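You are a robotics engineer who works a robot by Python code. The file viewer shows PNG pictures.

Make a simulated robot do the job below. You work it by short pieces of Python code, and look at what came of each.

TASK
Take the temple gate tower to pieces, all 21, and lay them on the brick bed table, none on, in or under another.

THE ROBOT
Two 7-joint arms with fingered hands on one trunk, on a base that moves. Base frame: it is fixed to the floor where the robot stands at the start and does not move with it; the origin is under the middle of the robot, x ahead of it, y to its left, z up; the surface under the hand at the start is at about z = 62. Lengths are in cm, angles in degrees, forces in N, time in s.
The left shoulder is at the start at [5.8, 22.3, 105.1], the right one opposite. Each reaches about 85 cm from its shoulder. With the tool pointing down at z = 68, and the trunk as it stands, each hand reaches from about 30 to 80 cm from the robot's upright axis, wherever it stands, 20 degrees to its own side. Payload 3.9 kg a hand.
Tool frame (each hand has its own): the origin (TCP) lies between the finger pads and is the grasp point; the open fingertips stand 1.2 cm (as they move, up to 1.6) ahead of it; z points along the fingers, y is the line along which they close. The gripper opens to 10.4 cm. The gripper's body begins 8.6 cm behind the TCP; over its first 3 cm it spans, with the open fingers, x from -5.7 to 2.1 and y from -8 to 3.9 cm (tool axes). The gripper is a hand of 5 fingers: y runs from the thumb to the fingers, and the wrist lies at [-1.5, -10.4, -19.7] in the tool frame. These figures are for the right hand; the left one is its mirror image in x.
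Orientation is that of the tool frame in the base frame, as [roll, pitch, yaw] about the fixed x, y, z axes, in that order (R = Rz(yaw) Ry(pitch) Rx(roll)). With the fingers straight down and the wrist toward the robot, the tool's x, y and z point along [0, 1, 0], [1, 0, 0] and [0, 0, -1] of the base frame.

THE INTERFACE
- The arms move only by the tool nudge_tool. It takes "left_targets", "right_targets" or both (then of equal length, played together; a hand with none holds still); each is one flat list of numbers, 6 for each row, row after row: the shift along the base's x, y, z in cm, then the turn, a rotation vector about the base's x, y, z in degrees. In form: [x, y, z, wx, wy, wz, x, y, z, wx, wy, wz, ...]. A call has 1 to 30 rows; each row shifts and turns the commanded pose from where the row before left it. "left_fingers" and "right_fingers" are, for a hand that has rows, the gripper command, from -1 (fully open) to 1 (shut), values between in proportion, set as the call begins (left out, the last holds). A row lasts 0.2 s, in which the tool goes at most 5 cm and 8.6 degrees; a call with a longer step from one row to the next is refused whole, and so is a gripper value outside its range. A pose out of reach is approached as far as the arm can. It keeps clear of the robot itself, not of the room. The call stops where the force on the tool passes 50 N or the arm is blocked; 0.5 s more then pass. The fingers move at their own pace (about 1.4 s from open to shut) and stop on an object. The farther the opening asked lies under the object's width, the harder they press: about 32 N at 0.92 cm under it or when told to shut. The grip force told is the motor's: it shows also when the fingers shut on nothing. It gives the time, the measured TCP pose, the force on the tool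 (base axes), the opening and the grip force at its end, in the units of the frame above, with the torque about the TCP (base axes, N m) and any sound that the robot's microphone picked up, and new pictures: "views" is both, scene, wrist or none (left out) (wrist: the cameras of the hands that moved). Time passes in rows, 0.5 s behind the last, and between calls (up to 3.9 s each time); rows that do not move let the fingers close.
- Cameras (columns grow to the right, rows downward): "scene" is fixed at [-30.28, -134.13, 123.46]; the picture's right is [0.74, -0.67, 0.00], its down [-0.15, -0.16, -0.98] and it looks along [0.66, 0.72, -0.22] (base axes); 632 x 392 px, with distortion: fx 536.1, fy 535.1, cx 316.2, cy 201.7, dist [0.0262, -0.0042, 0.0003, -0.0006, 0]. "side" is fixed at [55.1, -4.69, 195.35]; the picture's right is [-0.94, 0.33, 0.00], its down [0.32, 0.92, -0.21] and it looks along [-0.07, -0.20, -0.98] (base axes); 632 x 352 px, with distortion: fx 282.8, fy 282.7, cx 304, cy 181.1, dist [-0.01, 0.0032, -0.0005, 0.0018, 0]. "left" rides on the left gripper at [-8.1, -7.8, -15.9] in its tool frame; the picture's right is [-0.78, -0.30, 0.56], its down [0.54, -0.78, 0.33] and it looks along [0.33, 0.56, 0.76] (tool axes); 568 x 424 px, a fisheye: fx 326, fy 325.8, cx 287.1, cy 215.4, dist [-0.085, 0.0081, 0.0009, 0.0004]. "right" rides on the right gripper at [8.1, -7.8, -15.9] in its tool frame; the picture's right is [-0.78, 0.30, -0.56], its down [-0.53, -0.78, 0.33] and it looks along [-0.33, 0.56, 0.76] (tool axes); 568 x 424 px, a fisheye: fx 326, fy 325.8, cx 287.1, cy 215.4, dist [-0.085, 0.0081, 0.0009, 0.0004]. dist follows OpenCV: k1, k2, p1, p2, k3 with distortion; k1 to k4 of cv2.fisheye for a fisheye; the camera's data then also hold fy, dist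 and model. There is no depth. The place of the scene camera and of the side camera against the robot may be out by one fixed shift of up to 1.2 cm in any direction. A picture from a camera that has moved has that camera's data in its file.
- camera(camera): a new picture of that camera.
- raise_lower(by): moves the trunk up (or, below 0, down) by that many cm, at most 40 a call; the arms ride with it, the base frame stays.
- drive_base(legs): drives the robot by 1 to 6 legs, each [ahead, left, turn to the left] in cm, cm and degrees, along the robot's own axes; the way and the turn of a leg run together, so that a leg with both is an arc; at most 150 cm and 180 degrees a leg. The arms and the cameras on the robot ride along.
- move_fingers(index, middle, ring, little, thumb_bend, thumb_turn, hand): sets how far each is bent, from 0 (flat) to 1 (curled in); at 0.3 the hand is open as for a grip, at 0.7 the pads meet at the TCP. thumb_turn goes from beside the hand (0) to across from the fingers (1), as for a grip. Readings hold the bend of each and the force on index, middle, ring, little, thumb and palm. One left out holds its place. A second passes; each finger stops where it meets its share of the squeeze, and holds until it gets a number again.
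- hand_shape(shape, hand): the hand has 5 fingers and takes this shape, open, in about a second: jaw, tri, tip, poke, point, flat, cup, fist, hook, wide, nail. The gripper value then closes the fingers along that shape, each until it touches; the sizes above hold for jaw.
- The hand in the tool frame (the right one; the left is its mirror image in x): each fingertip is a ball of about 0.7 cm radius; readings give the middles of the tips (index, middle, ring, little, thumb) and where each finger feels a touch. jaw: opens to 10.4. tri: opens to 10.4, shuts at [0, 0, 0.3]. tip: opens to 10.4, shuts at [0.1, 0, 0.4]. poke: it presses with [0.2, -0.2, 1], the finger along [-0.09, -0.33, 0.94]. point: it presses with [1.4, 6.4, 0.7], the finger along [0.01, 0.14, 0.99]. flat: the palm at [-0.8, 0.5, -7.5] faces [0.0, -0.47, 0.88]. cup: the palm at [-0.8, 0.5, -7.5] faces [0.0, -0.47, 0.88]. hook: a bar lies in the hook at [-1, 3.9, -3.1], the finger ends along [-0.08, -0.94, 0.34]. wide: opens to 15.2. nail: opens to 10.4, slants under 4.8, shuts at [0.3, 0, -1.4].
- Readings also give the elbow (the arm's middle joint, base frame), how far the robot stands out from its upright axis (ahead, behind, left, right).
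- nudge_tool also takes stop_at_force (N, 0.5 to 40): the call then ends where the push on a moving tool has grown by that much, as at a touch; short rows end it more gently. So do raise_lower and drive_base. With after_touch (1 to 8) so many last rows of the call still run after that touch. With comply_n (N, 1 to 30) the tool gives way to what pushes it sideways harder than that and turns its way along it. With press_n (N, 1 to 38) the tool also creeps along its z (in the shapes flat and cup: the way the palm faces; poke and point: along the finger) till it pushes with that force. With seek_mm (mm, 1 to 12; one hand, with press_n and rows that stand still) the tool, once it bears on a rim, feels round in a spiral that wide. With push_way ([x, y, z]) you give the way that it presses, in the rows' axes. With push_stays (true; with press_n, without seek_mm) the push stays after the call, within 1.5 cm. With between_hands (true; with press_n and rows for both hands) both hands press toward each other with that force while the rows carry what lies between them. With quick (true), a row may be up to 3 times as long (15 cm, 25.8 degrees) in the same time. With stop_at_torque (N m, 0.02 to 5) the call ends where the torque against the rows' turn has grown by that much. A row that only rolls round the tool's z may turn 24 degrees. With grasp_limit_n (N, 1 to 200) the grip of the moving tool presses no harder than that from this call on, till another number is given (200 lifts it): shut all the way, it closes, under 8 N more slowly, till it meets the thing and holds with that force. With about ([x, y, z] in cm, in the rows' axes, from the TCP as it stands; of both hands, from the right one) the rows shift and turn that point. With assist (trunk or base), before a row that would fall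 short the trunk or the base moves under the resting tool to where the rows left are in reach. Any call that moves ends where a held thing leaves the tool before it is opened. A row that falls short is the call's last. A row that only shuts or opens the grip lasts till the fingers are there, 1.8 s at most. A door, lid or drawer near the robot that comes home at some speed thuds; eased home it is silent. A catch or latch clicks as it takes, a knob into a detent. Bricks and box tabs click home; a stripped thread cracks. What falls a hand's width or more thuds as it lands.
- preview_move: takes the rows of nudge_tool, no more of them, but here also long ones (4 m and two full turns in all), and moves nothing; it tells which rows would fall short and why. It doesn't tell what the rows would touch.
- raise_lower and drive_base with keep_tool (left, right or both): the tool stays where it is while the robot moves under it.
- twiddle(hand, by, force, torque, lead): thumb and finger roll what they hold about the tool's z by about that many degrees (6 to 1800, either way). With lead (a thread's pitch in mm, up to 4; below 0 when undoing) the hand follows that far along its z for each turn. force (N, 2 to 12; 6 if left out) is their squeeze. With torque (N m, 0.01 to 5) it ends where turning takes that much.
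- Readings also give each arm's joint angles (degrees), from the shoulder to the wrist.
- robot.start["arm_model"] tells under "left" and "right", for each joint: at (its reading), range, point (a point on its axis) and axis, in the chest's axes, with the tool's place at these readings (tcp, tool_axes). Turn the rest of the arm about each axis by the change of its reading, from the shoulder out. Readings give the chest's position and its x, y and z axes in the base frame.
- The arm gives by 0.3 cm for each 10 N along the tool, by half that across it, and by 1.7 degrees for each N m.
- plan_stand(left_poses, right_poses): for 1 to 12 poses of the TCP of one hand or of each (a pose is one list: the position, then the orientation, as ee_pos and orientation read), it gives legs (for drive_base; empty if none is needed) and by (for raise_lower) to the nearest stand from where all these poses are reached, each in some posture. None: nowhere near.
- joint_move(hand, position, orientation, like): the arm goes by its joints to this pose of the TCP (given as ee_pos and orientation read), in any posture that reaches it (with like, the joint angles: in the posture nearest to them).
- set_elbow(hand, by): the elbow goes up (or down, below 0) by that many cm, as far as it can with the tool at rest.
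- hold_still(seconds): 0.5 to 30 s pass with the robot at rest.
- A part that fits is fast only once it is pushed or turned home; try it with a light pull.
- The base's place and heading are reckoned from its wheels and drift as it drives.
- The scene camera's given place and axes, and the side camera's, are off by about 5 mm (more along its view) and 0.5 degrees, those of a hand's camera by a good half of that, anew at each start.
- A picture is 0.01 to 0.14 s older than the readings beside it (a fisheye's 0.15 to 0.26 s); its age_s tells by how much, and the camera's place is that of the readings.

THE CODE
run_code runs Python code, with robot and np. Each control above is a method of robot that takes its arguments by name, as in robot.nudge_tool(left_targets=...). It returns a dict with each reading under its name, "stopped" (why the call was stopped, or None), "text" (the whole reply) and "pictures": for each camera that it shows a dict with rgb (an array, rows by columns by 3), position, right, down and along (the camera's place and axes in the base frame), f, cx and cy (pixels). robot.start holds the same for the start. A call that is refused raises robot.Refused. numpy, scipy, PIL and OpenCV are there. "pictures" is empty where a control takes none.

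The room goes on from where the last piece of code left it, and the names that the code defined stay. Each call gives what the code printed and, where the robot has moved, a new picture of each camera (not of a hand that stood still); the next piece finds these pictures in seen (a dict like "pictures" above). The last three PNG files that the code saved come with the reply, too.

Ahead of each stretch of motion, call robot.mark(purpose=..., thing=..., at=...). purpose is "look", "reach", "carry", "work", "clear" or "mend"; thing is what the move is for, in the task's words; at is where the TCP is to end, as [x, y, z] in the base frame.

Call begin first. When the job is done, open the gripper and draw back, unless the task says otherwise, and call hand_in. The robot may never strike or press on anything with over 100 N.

Request:
begin()

```text
The code runs in /workdir/runs/start0.
t: 0.0
left_ee_pos: [56.29, 18.31, 107.95]
left_orientation: [-179.9, -0.1, 90.1]
left_wrist_force: [-0.4, 0.0, -0.1]
left_moment: [0.02, 0.03, 0.03]
left_grip_width: 10.36
left_gripper_force: 0.0
left_shape: jaw
left_bend: [0.3, 0.3, 0.3, 0.3, 0.3, 0.97]
left_finger forces: [0.0, 0.0, 0.0, 0.1, 0.1, 0.1]
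left_fingertips: [[-0.63, 5.77, 0.35], [1.11, 5.94, 0.46], [2.78, 5.98, 0.01], [4.28, 5.71, -1.9], [0.0, -5.86, 0.18]]
left_joint angles: [96.8, 28.7, -40.1, 94.1, 53.9, -115.4, 41.4]
left_elbow: [34.98, 36.88, 105.14]
right_ee_pos: [54.9, -30.71, 113.78]
right_orientation: [-179.9, 0.1, 90.0]
right_wrist_force: [0.6, 0.2, -0.2]
right_moment: [-0.02, 0.01, 0.03]
right_grip_width: 10.36
right_gripper_force: 0.0
right_shape: jaw
right_bend: [0.3, 0.3, 0.3, 0.3, 0.3, 0.97]
right_finger forces: [0.1, 0.1, 0.0, 0.0, 0.0, 0.1]
right_fingertips: [[0.61, 5.79, 0.32], [-1.09, 5.91, 0.37], [-2.79, 5.82, 0.02], [-4.27, 5.65, -1.91], [-0.04, -5.88, 0.24]]
right_joint angles: [111.4, 47.1, -51.1, 86.2, -109.0, 107.8, -149.8]
right_elbow: [28.39, -45.37, 111.25]
trunk travel left (down, up): [-17.5, 21.6]
robot x, y, heading: [-0.1, -0.04, -0.1]
stands out: [63.9, 42.3, 44.8, 53.2]
chest position: [2.09, -0.07, 105.71]
chest axes: [[0.9856, 0.0001, -0.169], [0.0, 1.0, 0.0006], [0.169, -0.0006, 0.9856]]
at 0 s; pictures: scene, right, left, side
```

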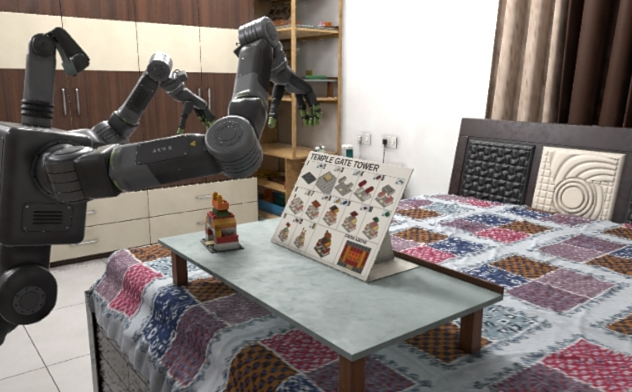

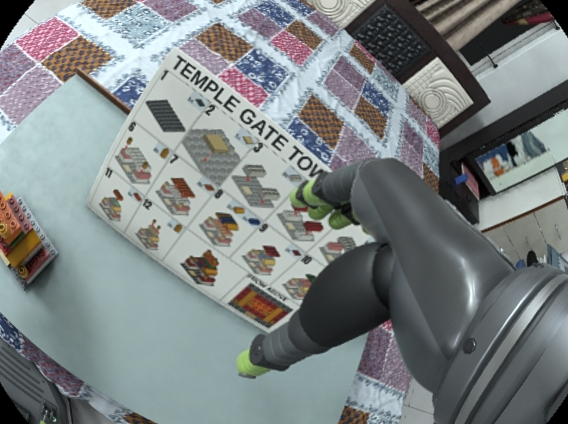

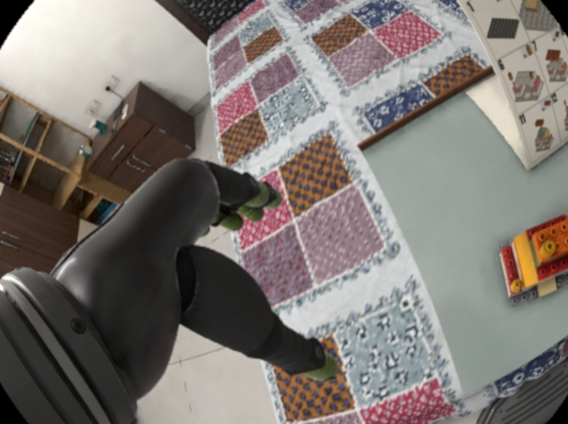

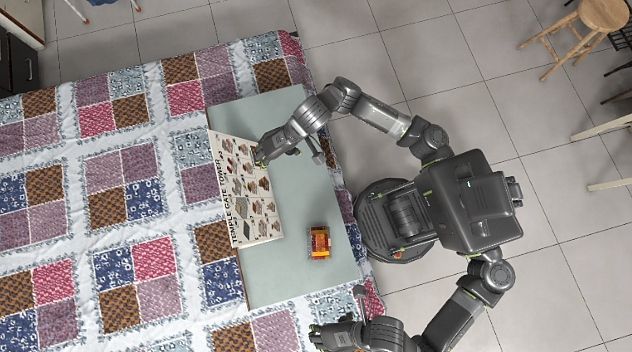

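```python
from PIL import Image
import cv2, json
st=robot.start
print(st.keys())
for k,v in st['pictures'].items():
    print(k,{a:(b if a!='rgb' else b.shape) for a,b in v.items()})
print(st['arm_model'])
def crop(img,box,s,name):
    im=Image.fromarray(img).crop(box); im=im.resize((int(im.width*s),int(im.height*s)),Image.LANCZOS); im.save(name)
P=st['pictures']
crop(P['scene']['rgb'],(180,175,270,265),10,'a.png')
crop(P['right']['rgb'],(70,30,380,350),4,'b.png')
crop(P['left']['rgb'],(468,190,568,320),8,'c.png')
```

```text
dict_keys(['stopped', 'text', 't', 'left_ee_pos', 'left_orientation', 'left_wrist_force', 'left_moment', 'left_grip_width', 'left_gripper_force', 'left_shape', 'left_bend', 'left_finger forces', 'left_fingertips', 'left_joint angles', 'left_elbow', 'right_ee_pos', 'right_orientation', 'right_wrist_force', 'right_moment', 'right_grip_width', 'right_gripper_force', 'right_shape', 'right_bend', 'right_finger forces', 'right_fingertips', 'right_joint angles', 'right_elbow', 'trunk travel left (down, up)', 'robot x, y, heading', 'stands out', 'chest position', 'chest axes', 'pictures', 'arm_model'])
scene {'position': array([ -30.28, -134.13,  123.46]), 'right': array([ 0.7406, -0.672 ,  0.    ]), 'down': array([-0.1476, -0.1626, -0.9756]), 'along': array([ 0.6556,  0.7225, -0.2196]), 'f': 536.1, 'cx': 316.2, 'cy': 201.7, 'fy': 535.1, 'dist': array([ 0.0262, -0.0042,  0.0003, -0.0006,  0.    ]), 'model': 'radial', 'age_s': 0.047, 'rgb': (392, 632, 3)}
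right {'position': array([ 46.95, -22.66, 129.69]), 'right': array([ 0.2968, -0.7764,  0.5559]), 'down': array([-0.778 , -0.5342, -0.3308]), 'along': array([ 0.5538, -0.3343, -0.7626]), 'f': 326.0, 'cx': 287.1, 'cy': 215.4, 'fy': 325.8, 'dist': array([-0.085 ,  0.0081,  0.0009,  0.0004]), 'model': 'fisheye', 'age_s': 0.199, 'rgb': (424, 568, 3)}
left {'position': array([ 48.37,  10.03, 123.82]), 'right': array([-0.2952, -0.7772, -0.5557]), 'down': array([-0.7785,  0.5328, -0.3317]), 'along': array([ 0.5539,  0.3347, -0.7624]), 'f': 326.0, 'cx': 287.1, 'cy': 215.4, 'fy': 325.8, 'dist': array([-0.085 ,  0.0081,  0.0009,  0.0004]), 'model': 'fisheye', 'age_s': 0.228, 'rgb': (424, 568, 3)}
side {'position': array([ 55.1 ,  -4.69, 195.35]), 'right': array([-0.9442,  0.3292,  0.    ]), 'down': array([ 0.322 ,  0.9234, -0.2089]), 'along': array([-0.0688, -0.1973, -0.9779]), 'f': 282.8, 'cx': 304.0, 'cy': 181.1, 'fy': 282.7, 'dist': array([-0.01  ,  0.0032, -0.0005,  0.0018,  0.    ]), 'model': 'radial', 'age_s': 0.044, 'rgb': (352, 632, 3)}
{'left': {'at': [96.77, 28.73, -40.06, 94.09, 53.86, -115.37, 41.42], 'range': [[-66.0, 170.0], [-23.0, 147.0], [-147.0, 147.0], [2.0, 144.0], [-164.0, 164.0], [-115.0, 115.0], [-172.0, 172.0]], 'point': [[3.73, 15.42, 0.02], [3.73, 22.37, 0.02], [12.29, 27.09, 1.05], [32.68, 36.98, 5.06], [35.93, 32.09, 13.01], [39.06, 19.82, 29.21], [43.07, 19.82, 25.44]], 'axis': [[-0.0001, -1.0, 0.0006], [-0.1203, 0.0006, 0.9927], [-0.8706, -0.4806, -0.1052], [0.4425, -0.6716, -0.5943], [-0.1524, 0.5967, -0.7878], [-0.4526, -0.7508, -0.4811], [-0.7286, 0.0002, 0.685]], 'slides': [False, False, False, False, False, False, False], 'tcp': [52.7, 18.31, 11.54], 'tool_axes': [[-0.0008, 1.0, -0.0012], [0.9855, 0.001, 0.1696], [0.1696, -0.001, -0.9855]]}, 'right':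 {'at': [111.41, 47.15, -51.08, 86.23, -109.03, 107.79, -149.75], 'range': [[-66.0, 170.0], [-23.0, 147.0], [-147.0, 147.0], [2.0, 144.0], [-164.0, 164.0], [-115.0, 115.0], [-172.0, 172.0]], 'point': [[3.73, -15.29, 0.04], [3.73, -22.24, 0.04], [9.95, -29.45, 2.5], [25.05, -45.2, 9.83], [29.57, -42.08, 18.04], [36.58, -32.21, 34.66], [40.58, -32.21, 30.9]], 'axis': [[-0.0001, -1.0, 0.0006], [0.3673, -0.0006, -0.9301], [0.6325, -0.733, 0.2502], [-0.7142, -0.4269, 0.5547], [0.3407, 0.4802, 0.8083], [-0.3452, 0.8635, -0.3676], [0.7286, -0.0003, -0.6849]], 'slides': [False, False, False, False, False, False, False], 'tcp': [50.21, -30.72, 17.0], 'tool_axes': [[-0.0002, 1.0, -0.0007], [0.9855, 0.0003, 0.1697], [0.1697, -0.0006, -0.9855]]}}
at 0 s; pictures: a.png, b.png, c.png
```

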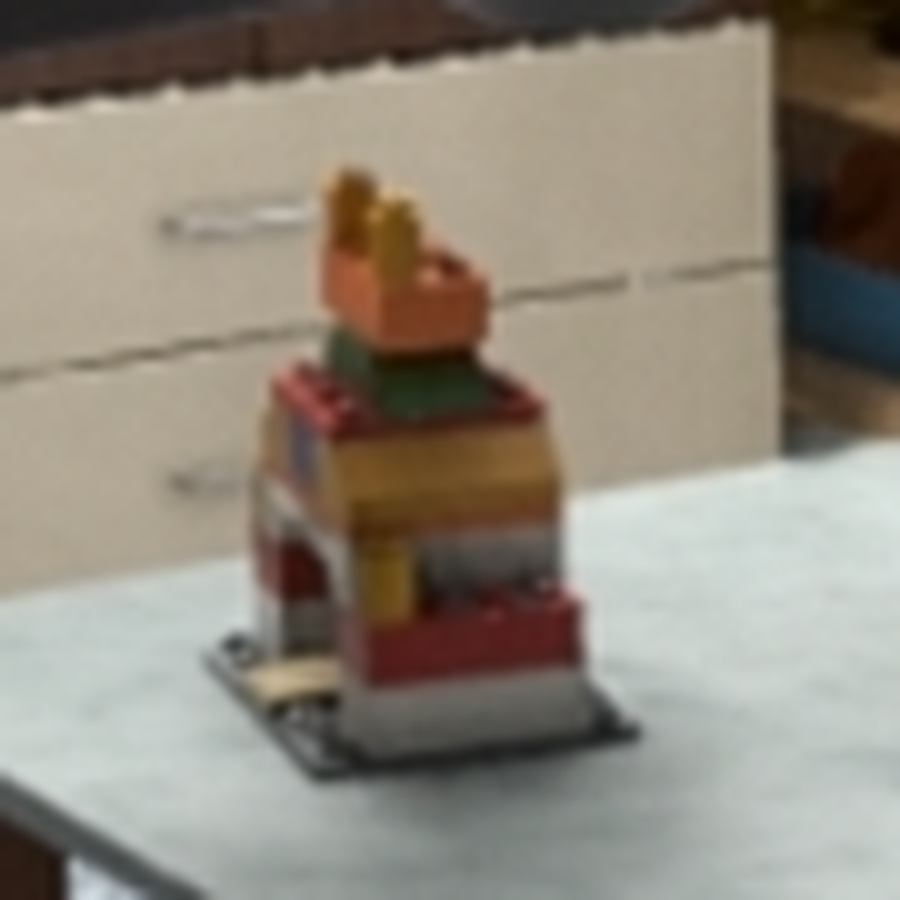

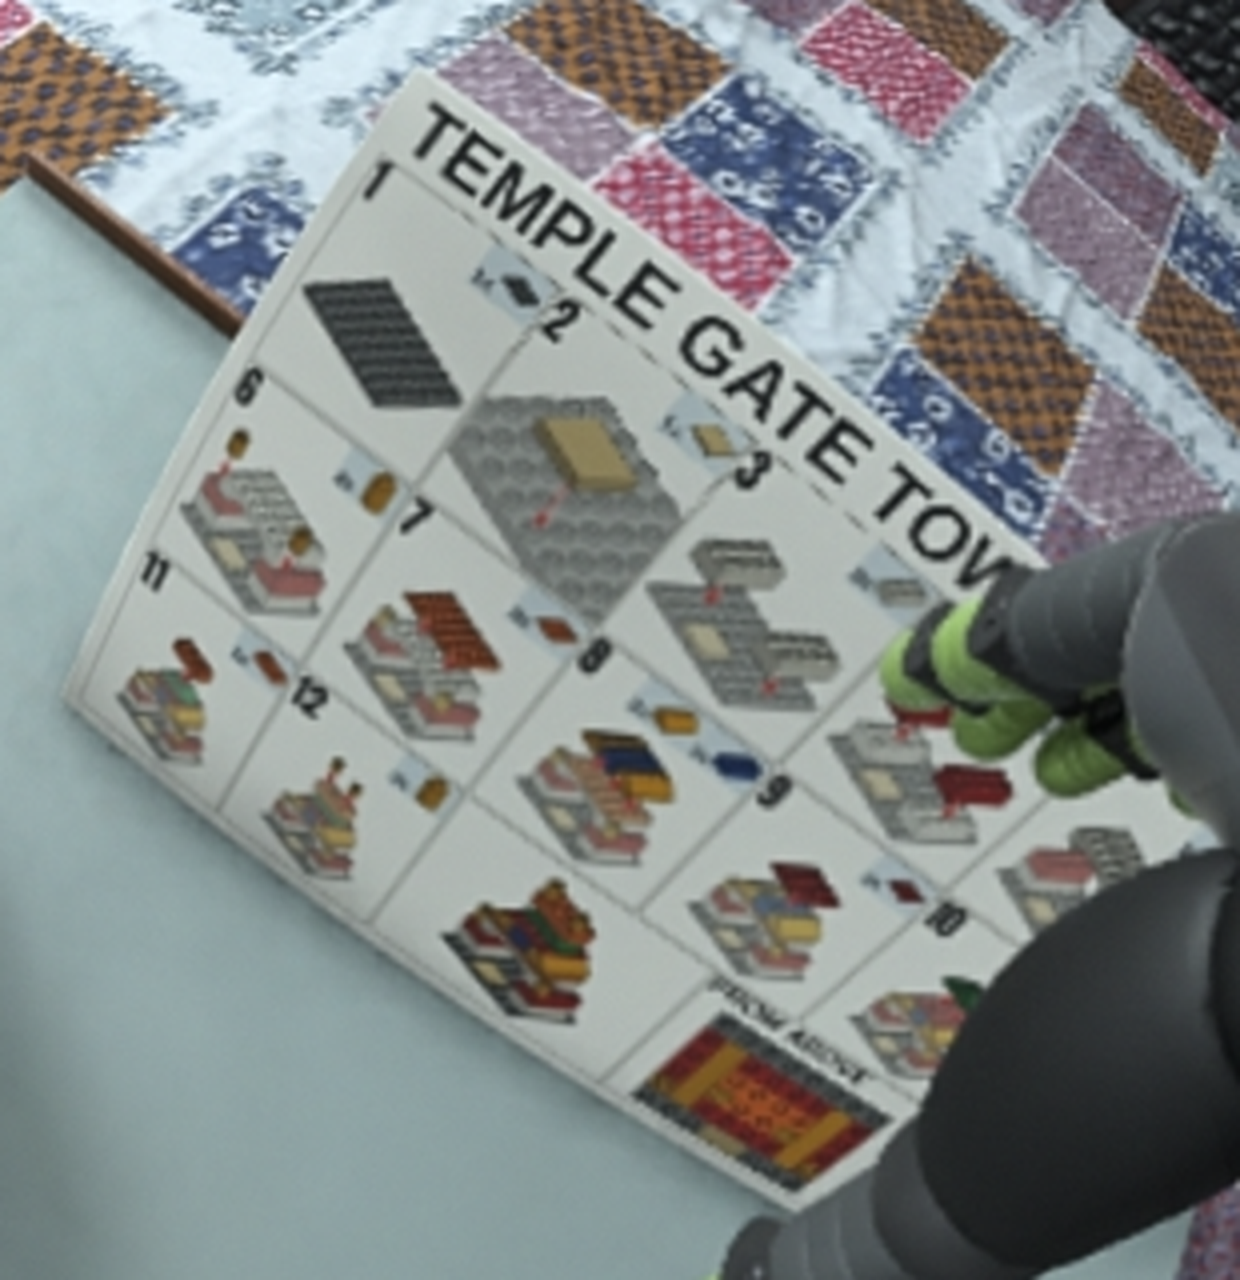

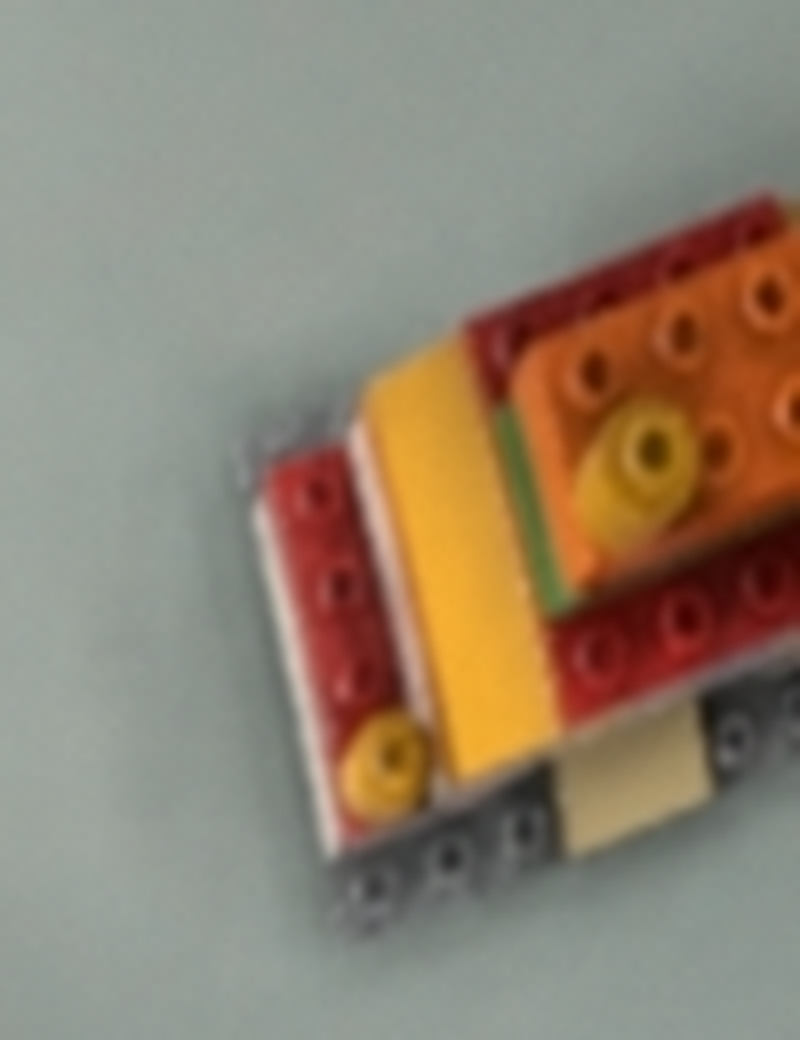

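```python
def proj(c,X):
    X=np.atleast_2d(np.array(X,float))-c['position']
    R=np.array([c['right'],c['down'],c['along']])
    p=X@R.T
    K=np.array([[c['f'],0,c['cx']],[0,c['fy'],c['cy']],[0,0,1]])
    if c['model']=='fisheye':
        r=np.hypot(p[:,0],p[:,1]); th=np.arctan2(r,p[:,2]); k=c['dist']
        td=th*(1+k[0]*th**2+k[1]*th**4+k[2]*th**6+k[3]*th**8)
        s=td/np.maximum(r,1e-9)
        return np.c_[c['f']*p[:,0]*s+c['cx'],c['fy']*p[:,1]*s+c['cy']]
    else:
        x=p[:,0]/p[:,2];y=p[:,1]/p[:,2];k1,k2,p1,p2,k3=c['dist'];r2=x*x+y*y
        d=1+k1*r2+k2*r2**2+k3*r2**3
        xd=x*d+2*p1*x*y+p2*(r2+2*x*x); yd=y*d+p1*(r2+2*y*y)+2*p2*x*y
        return np.c_[c['f']*xd+c['cx'],c['fy']*yd+c['cy']]
def ray(c,uv):
    u,v=uv
    R=np.array([c['right'],c['down'],c['along']])
    if c['model']=='fisheye':
        x=(u-c['cx'])/c['f'];y=(v-c['cy'])/c['fy'];td=np.hypot(x,y);th=td;k=c['dist']
        for i in range(30): th=td/(1+k[0]*th**2+k[1]*th**4+k[2]*th**6+k[3]*th**8)
        d=np.array([np.sin(th)*x/max(td,1e-9),np.sin(th)*y/max(td,1e-9),np.cos(th)])
    else:
        K=np.array([[c['f'],0,c['cx']],[0,c['fy'],c['cy']],[0,0,1]])
        q=cv2.undistortPoints(np.array([[[u,v]]],float),K,np.array(c['dist']))[0,0]
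        d=np.array([q[0],q[1],1]);d/=np.linalg.norm(d)
    return d@R
def onz(c,uv,z):
    d=ray(c,uv); return c['position']+d*(z-c['position'][2])/d[2]
def tri(obs):
    A=np.zeros((3,3));b=np.zeros(3)
    for c,uv in obs:
        d=ray(c,uv);M=np.eye(3)-np.outer(d,d);A+=M;b+=M@c['position']
    X=np.linalg.solve(A,b)
    return X,[np.round(proj(c,X)[0]-uv,1) for c,uv in obs]
def ortho(c,z,xr,yr,s,name=None,grid=True):
    # top view: x up, y left
    xs=np.arange(xr[1],xr[0],-1/s); ys=np.arange(yr[1],yr[0],-1/s)
    Y,X=np.meshgrid(ys,xs); pts=np.c_[X.ravel(),Y.ravel(),np.full(X.size,z)]
    uv=proj(c,pts).astype(np.float32)
    im=cv2.remap(c['rgb'],uv[:,0].reshape(X.shape),uv[:,1].reshape(X.shape),cv2.INTER_CUBIC)
    im=np.ascontiguousarray(im)
    if grid:
        g=5 if s<30 else (2 if s<50 else 1)
        for x in range(int(np.ceil(xr[0]/g)*g),int(xr[1])+1,g):
            r=int((xr[1]-x)*s); cv2.line(im,(0,r),(12,r),(255,0,0),1); cv2.putText(im,str(x),(14,r+4),0,0.4,(255,0,0),1)
            for y in range(int(np.ceil(yr[0]/g)*g),int(yr[1])+1,g):
                cc=int((yr[1]-y)*s); cv2.drawMarker(im,(cc,r),(0,0,255),cv2.MARKER_CROSS,5,1)
        for y in range(int(np.ceil(yr[0]/g)*g),int(yr[1])+1,g):
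            cc=int((yr[1]-y)*s); cv2.putText(im,str(y),(cc-8,14),0,0.4,(255,0,0),1)
    if name: Image.fromarray(im).save(name)
    return im
def look_at(c,X,half,N=900,name=None,up=(0,0,1)):
    X=np.array(X,float); a=X-c['position']; D=np.linalg.norm(a); a/=D
    r=np.cross(a,up); r/=np.linalg.norm(r); d=np.cross(a,r)
    t=np.linspace(-half,half,N); U,V=np.meshgrid(t,t)
    pts=X+U.reshape(-1,1)*r+V.reshape(-1,1)*d
    uv=proj(c,pts).astype(np.float32)
    im=cv2.remap(c['rgb'],uv[:,0].reshape(N,N),uv[:,1].reshape(N,N),cv2.INTER_CUBIC)
    vc=dict(position=c['position'],right=r,down=d,along=a,f=D/(2*half/(N-1)),fy=D/(2*half/(N-1)),cx=(N-1)/2,cy=(N-1)/2,dist=np.zeros(5),model='radial',rgb=im)
    if name: Image.fromarray(im).save(name)
    return vc
ortho(P['side'],62,(20,95),(-60,40),11,'a.png')
ortho(P['right'],62,(20,95),(-60,40),11,'b.png')
ortho(P['left'],62,(20,95),(-60,40),11,'c.png')
```

```text
at 0 s; pictures: a.png, b.png, c.png
```

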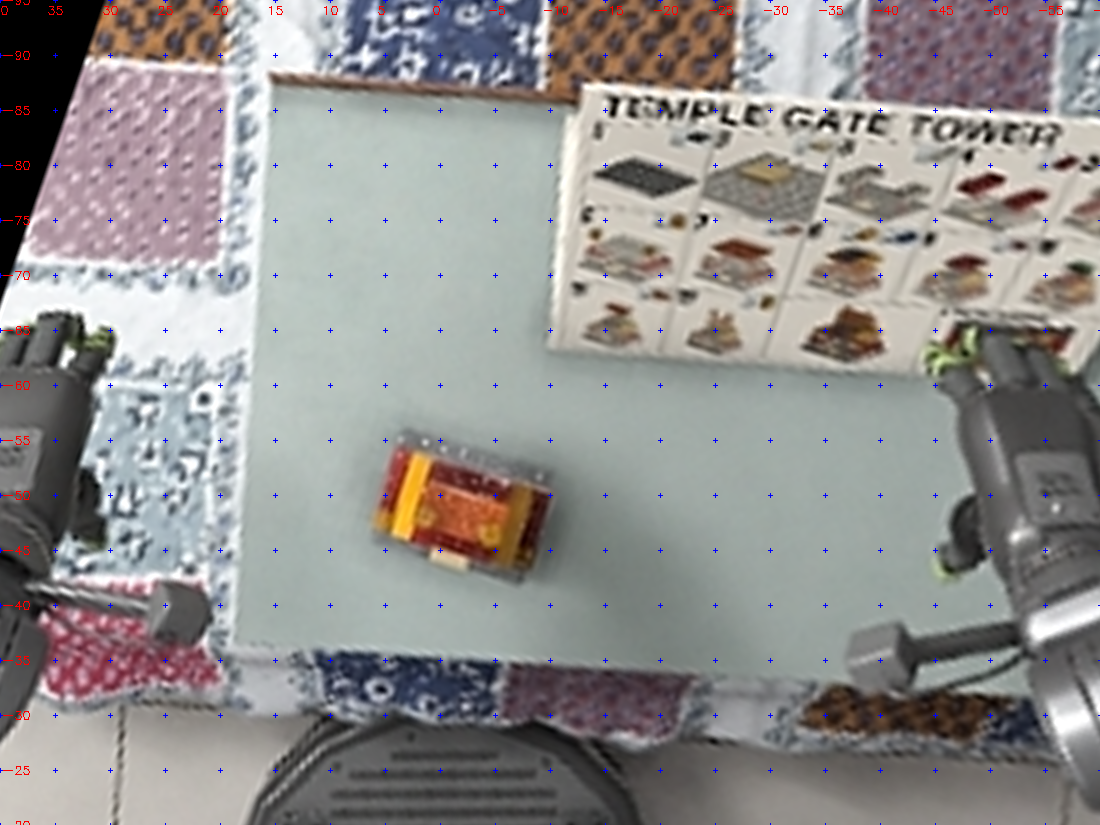

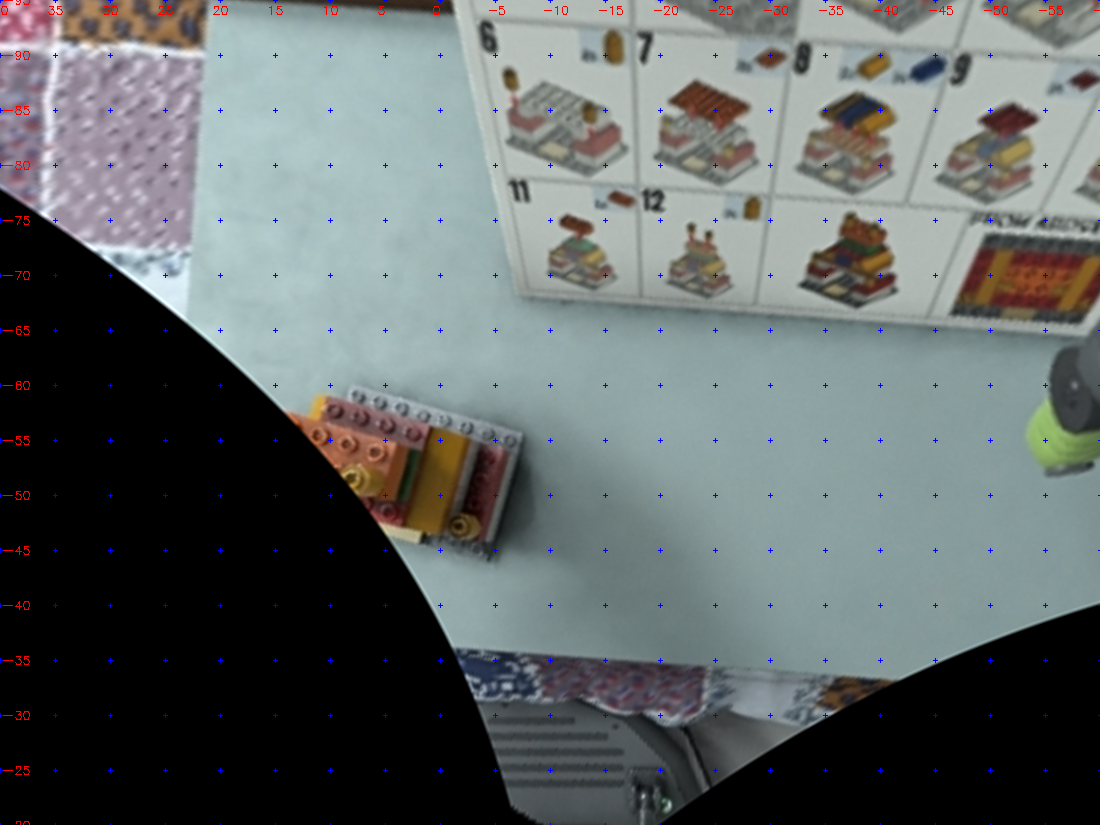

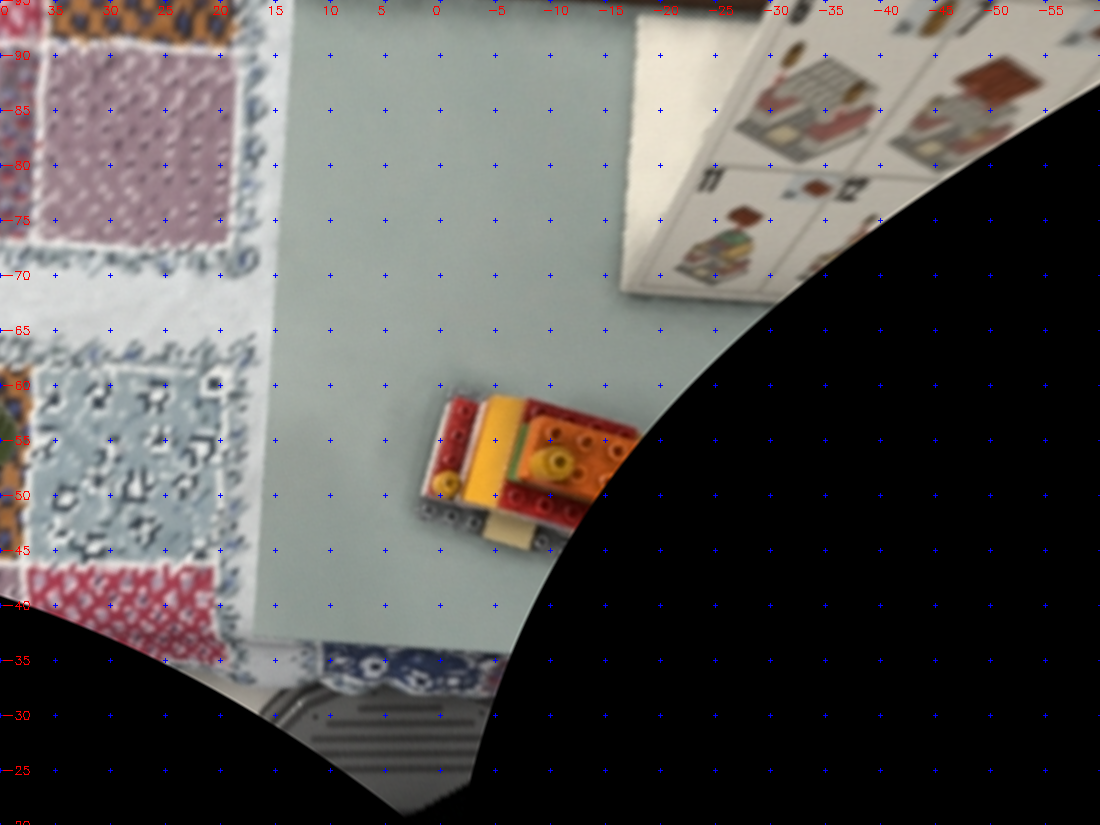

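```python
def px(c,z,x,y): return proj(c,[x,y,z])[0]
def o2w(u,v,xr=(20,95),yr=(-60,40),s=11): return xr[1]-v/s, yr[1]-u/s
obs=[(P['side'],px(P['side'],62,*o2w(548,347))),(P['right'],px(P['right'],62,*o2w(517,294))),(P['left'],px(P['left'],62,*o2w(621,291))),(P['scene'],(271.5,241))]
print(tri(obs)); print(tri(obs[1:3]))
obs=[(P['side'],px(P['side'],62,*o2w(233,643))),(P['left'],px(P['left'],62,*o2w(252,635))),(P['scene'],(158.5,239))]
print(tri(obs))
obs=[(P['side'],px(P['side'],62,*o2w(583,85))),(P['right'],(70+422/4,30+68/4)),(P['scene'],(310,151))]
print(tri(obs))
crop(P['scene']['rgb'],(260,140,430,290),7,'a.png')
vc=look_at(P['right'],(70,-25,84),22,1300,'b.png')
crop(P['side']['rgb'],(290,210,350,275),14,'c.png')
```

```text
(array([ 63.46842357, -10.03863585,  76.50947881]), [array([-2.7, -1.1]), array([-2. ,  0.1]), array([0.4, 2.2]), array([-1.7, -0.2])])
(array([ 63.820253  , -10.31207052,  76.30875736]), [array([ 0.2, -0.2]), array([0.1, 0.3])])
(array([39.52432046, 15.68053308, 76.32753797]), [array([-2.8, -0.7]), array([-0.8,  2.5]), array([-2.5, -0.3])])
(array([ 78.14460667, -11.22520482, 102.51094837]), [array([-2.6, -1.6]), array([-4.4,  0.1]), array([-1.3,  0.1])])
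at 0 s; pictures: a.png, b.png, c.png
```

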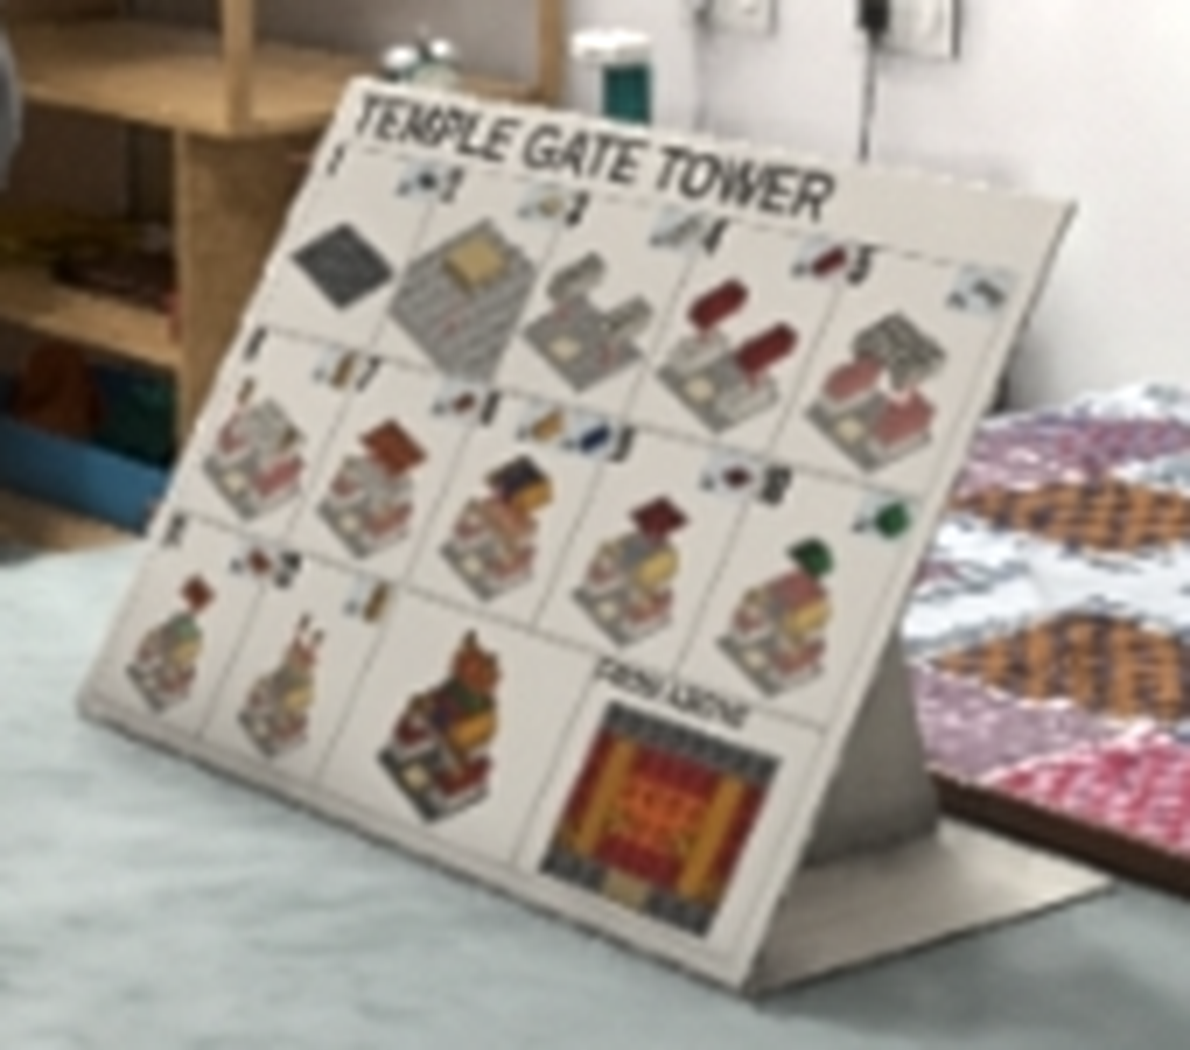

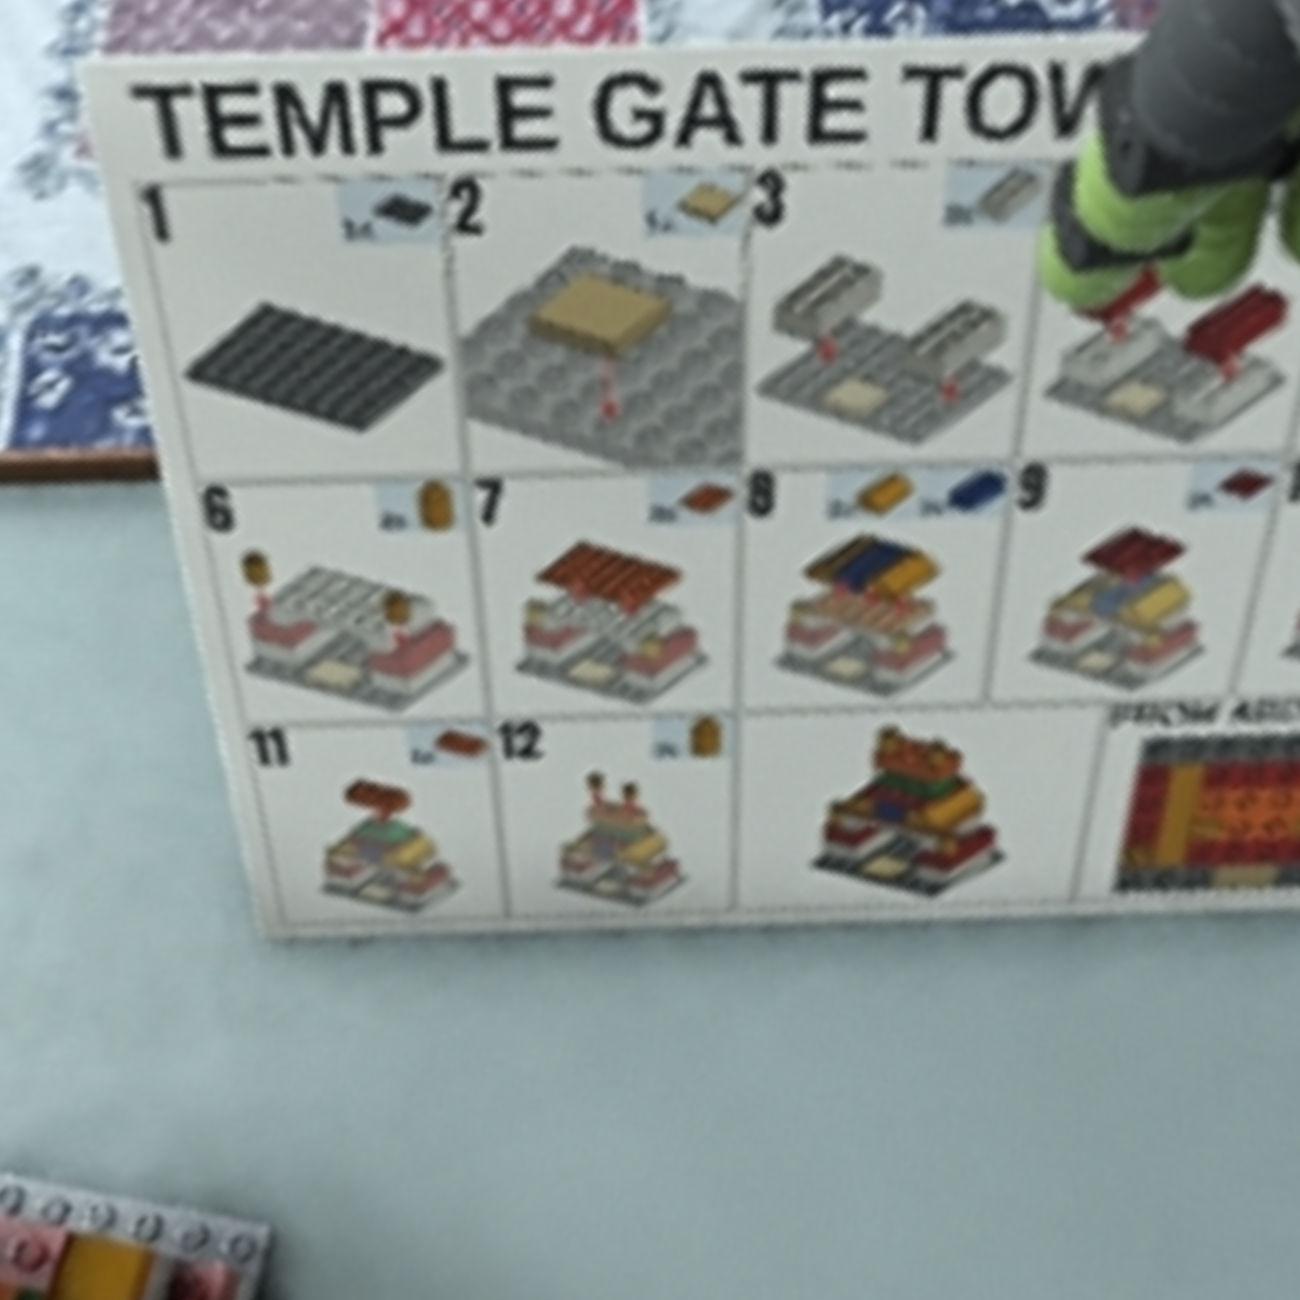

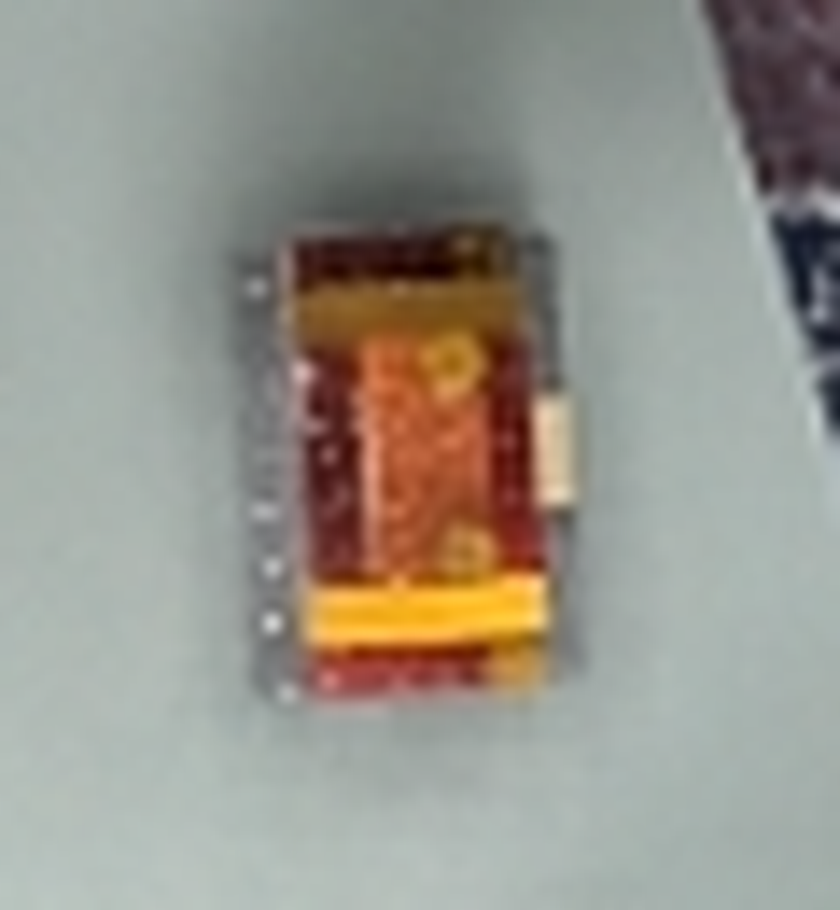

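```python
def avg(cam,n=6):
    L=[robot.camera(camera=cam)['pictures'][cam] for i in range(n)]
    c=dict(L[-1]); c['rgb']=np.mean([l['rgb'].astype(float) for l in L],0).round().astype(np.uint8); return c
P={k:avg(k,4) for k in ['scene','side','left','right']}
ortho(P['side'],76.3,(30,95),(-80,25),11,'a.png')
a=ortho(P['right'],76.9,(42,62),(-14,8),50); b=ortho(P['left'],76.9,(42,62),(-14,8),50)
Image.fromarray(a).save('b.png');Image.fromarray(b).save('c.png')
```

```text
at 0 s; pictures: a.png, b.png, c.png
```

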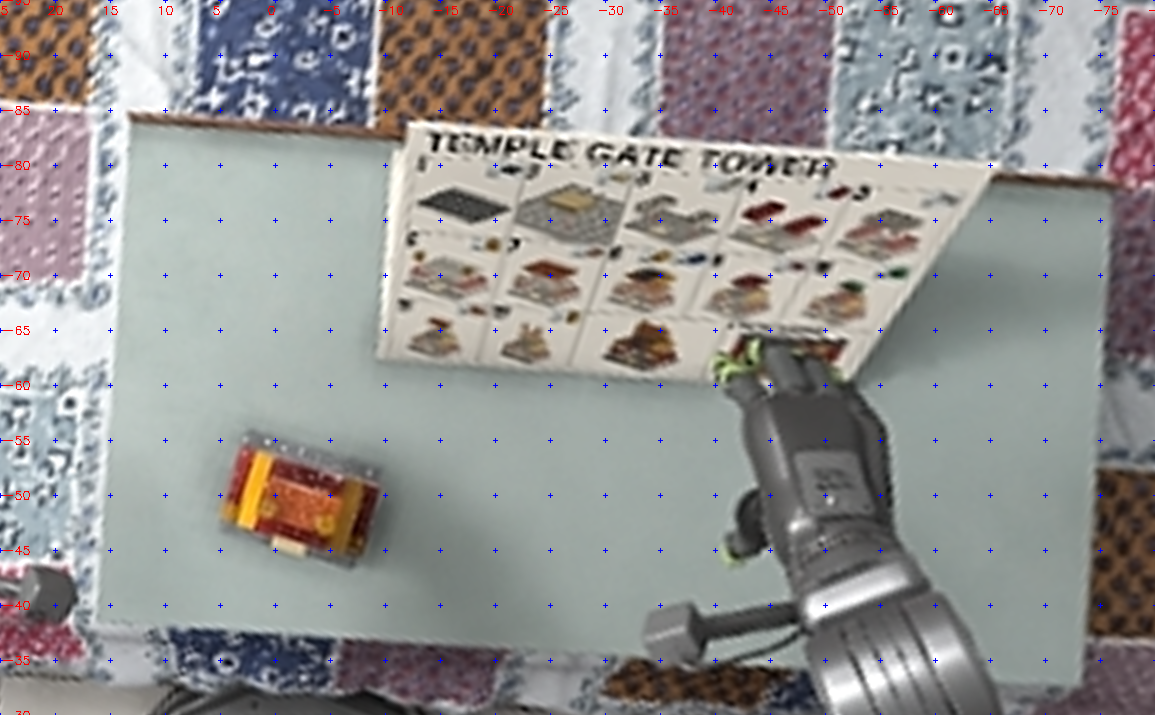

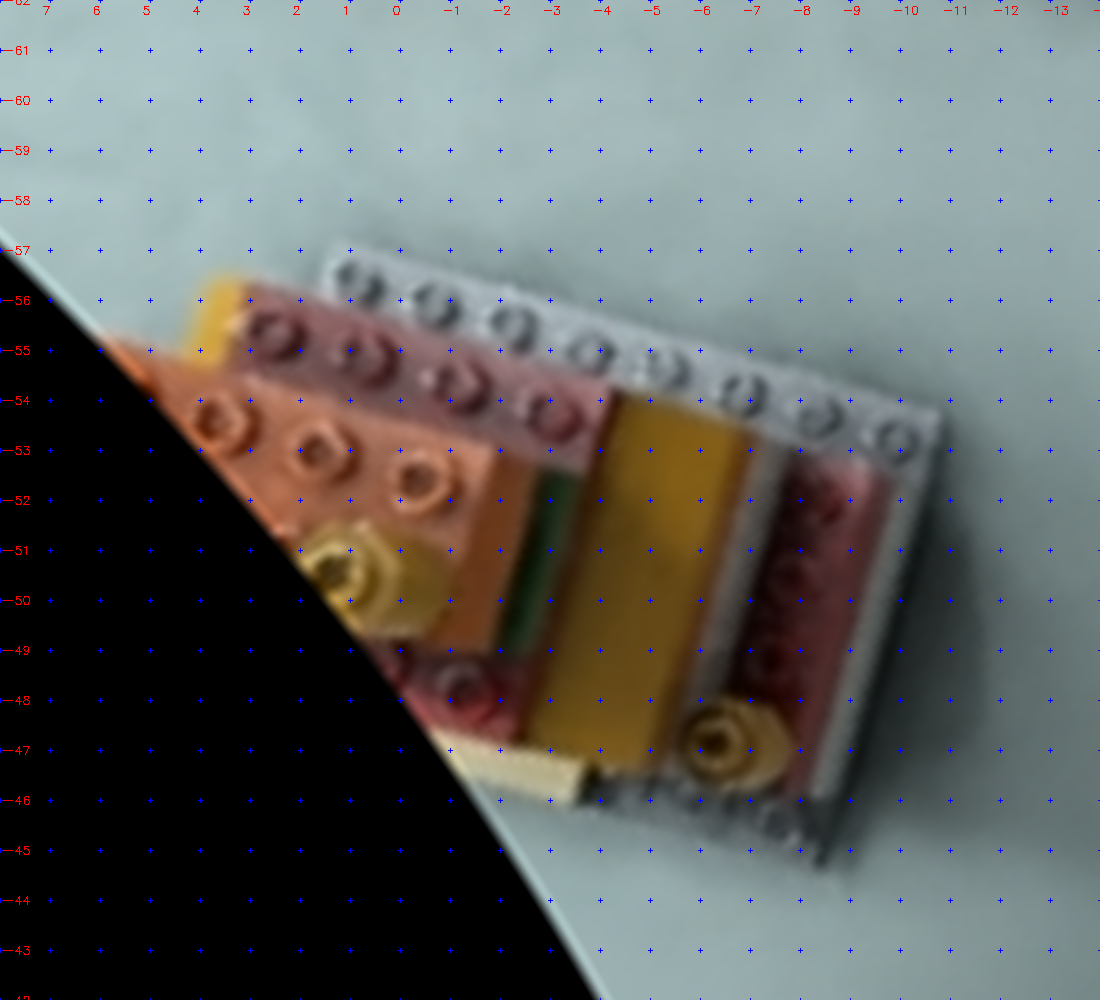

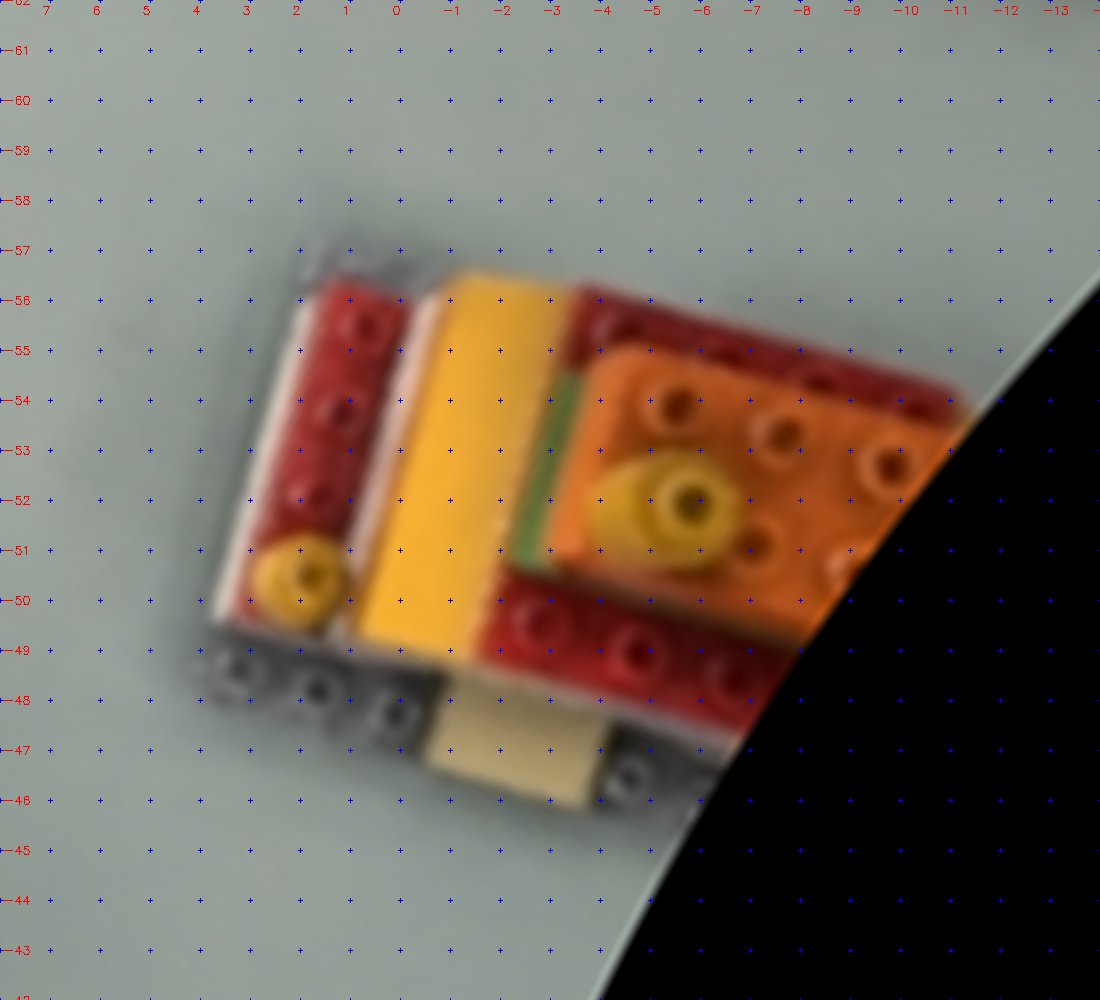

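```python
from scipy.spatial.transform import Rotation as Rot
ZT=76.3
TW=dict(c=np.array([50.9,-3.45,ZT]),yaw=-15.0)
def Rz(a): return Rot.from_euler('z',a,degrees=True).as_matrix()
def t2w(p,T=None):
    T=T or TW; return np.array(p,float)@Rz(T['yaw']).T+T['c']
def w2t(p,T=None):
    T=T or TW; return (np.array(p,float)-T['c'])@Rz(T['yaw'])
parts={'base':(-4.8,4.8,-6.4,6.4,0,.64),'tile':(-4.8,-1.6,-1.6,1.6,.64,1.28),
'wL':(-3.2,3.2,3.2,6.4,.64,2.56),'wR':(-3.2,3.2,-6.4,-3.2,.64,2.56),
'rL':(-3.2,3.2,3.2,6.4,2.56,4.48),'rR':(-3.2,3.2,-6.4,-3.2,2.56,4.48),
'arch':(-3.2,3.2,-4.8,4.8,4.48,6.4),'lampL':(-3.2,-1.6,4.8,6.4,4.48,6.4),'lampR':(-3.2,-1.6,-6.4,-4.8,4.48,6.4),
'oplate':(-3.2,3.2,-4.8,4.8,6.4,7.04),'blue':(-3.2,3.2,-1.6,1.6,7.04,8.96),
'rplate':(-3.2,3.2,-3.2,3.2,8.96,9.6),'green':(-1.6,1.6,-1.6,1.6,9.6,11.52),'orange':(-1.6,1.6,-3.2,3.2,11.52,13.44),
'finL':(-1.6,0,1.6,3.2,13.44,15.36),'finR':(-1.6,0,-3.2,-1.6,13.44,15.36)}
def drawbox(vc,b,col=(0,255,0),T=None,img=None):
    x0,x1,y0,y1,z0,z1=b
    V=np.array([[x,y,z] for z in(z0,z1) for x,y in((x0,y0),(x1,y0),(x1,y1),(x0,y1))])
    uv=proj(vc,t2w(V,T)); im=vc['rgb'] if img is None else img
    for i,j in[(0,1),(1,2),(2,3),(3,0),(4,5),(5,6),(6,7),(7,4),(0,4),(1,5),(2,6),(3,7)]:
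        cv2.line(im,tuple(np.round(uv[i]).astype(int)),tuple(np.round(uv[j]).astype(int)),col,1,cv2.LINE_AA)
ims=[]
for k in['scene','left','right']:
    vc=look_at(P[k],t2w([0,0,7]),11,660,up=(0,0,1) if k=='scene' else (1,0,0)); raw=vc['rgb'].copy()
    for n,b in parts.items(): drawbox(vc,b)
    ims.append(np.vstack([raw,vc['rgb']]))
Image.fromarray(np.hstack(ims)).save('a.png')
crop(P['right']['rgb'],(140,125,320,290),8,'b.png')
crop(P['scene']['rgb'],(285,160,415,230),12,'c.png')
```

```text
at 0 s; pictures: a.png, b.png, c.png
```

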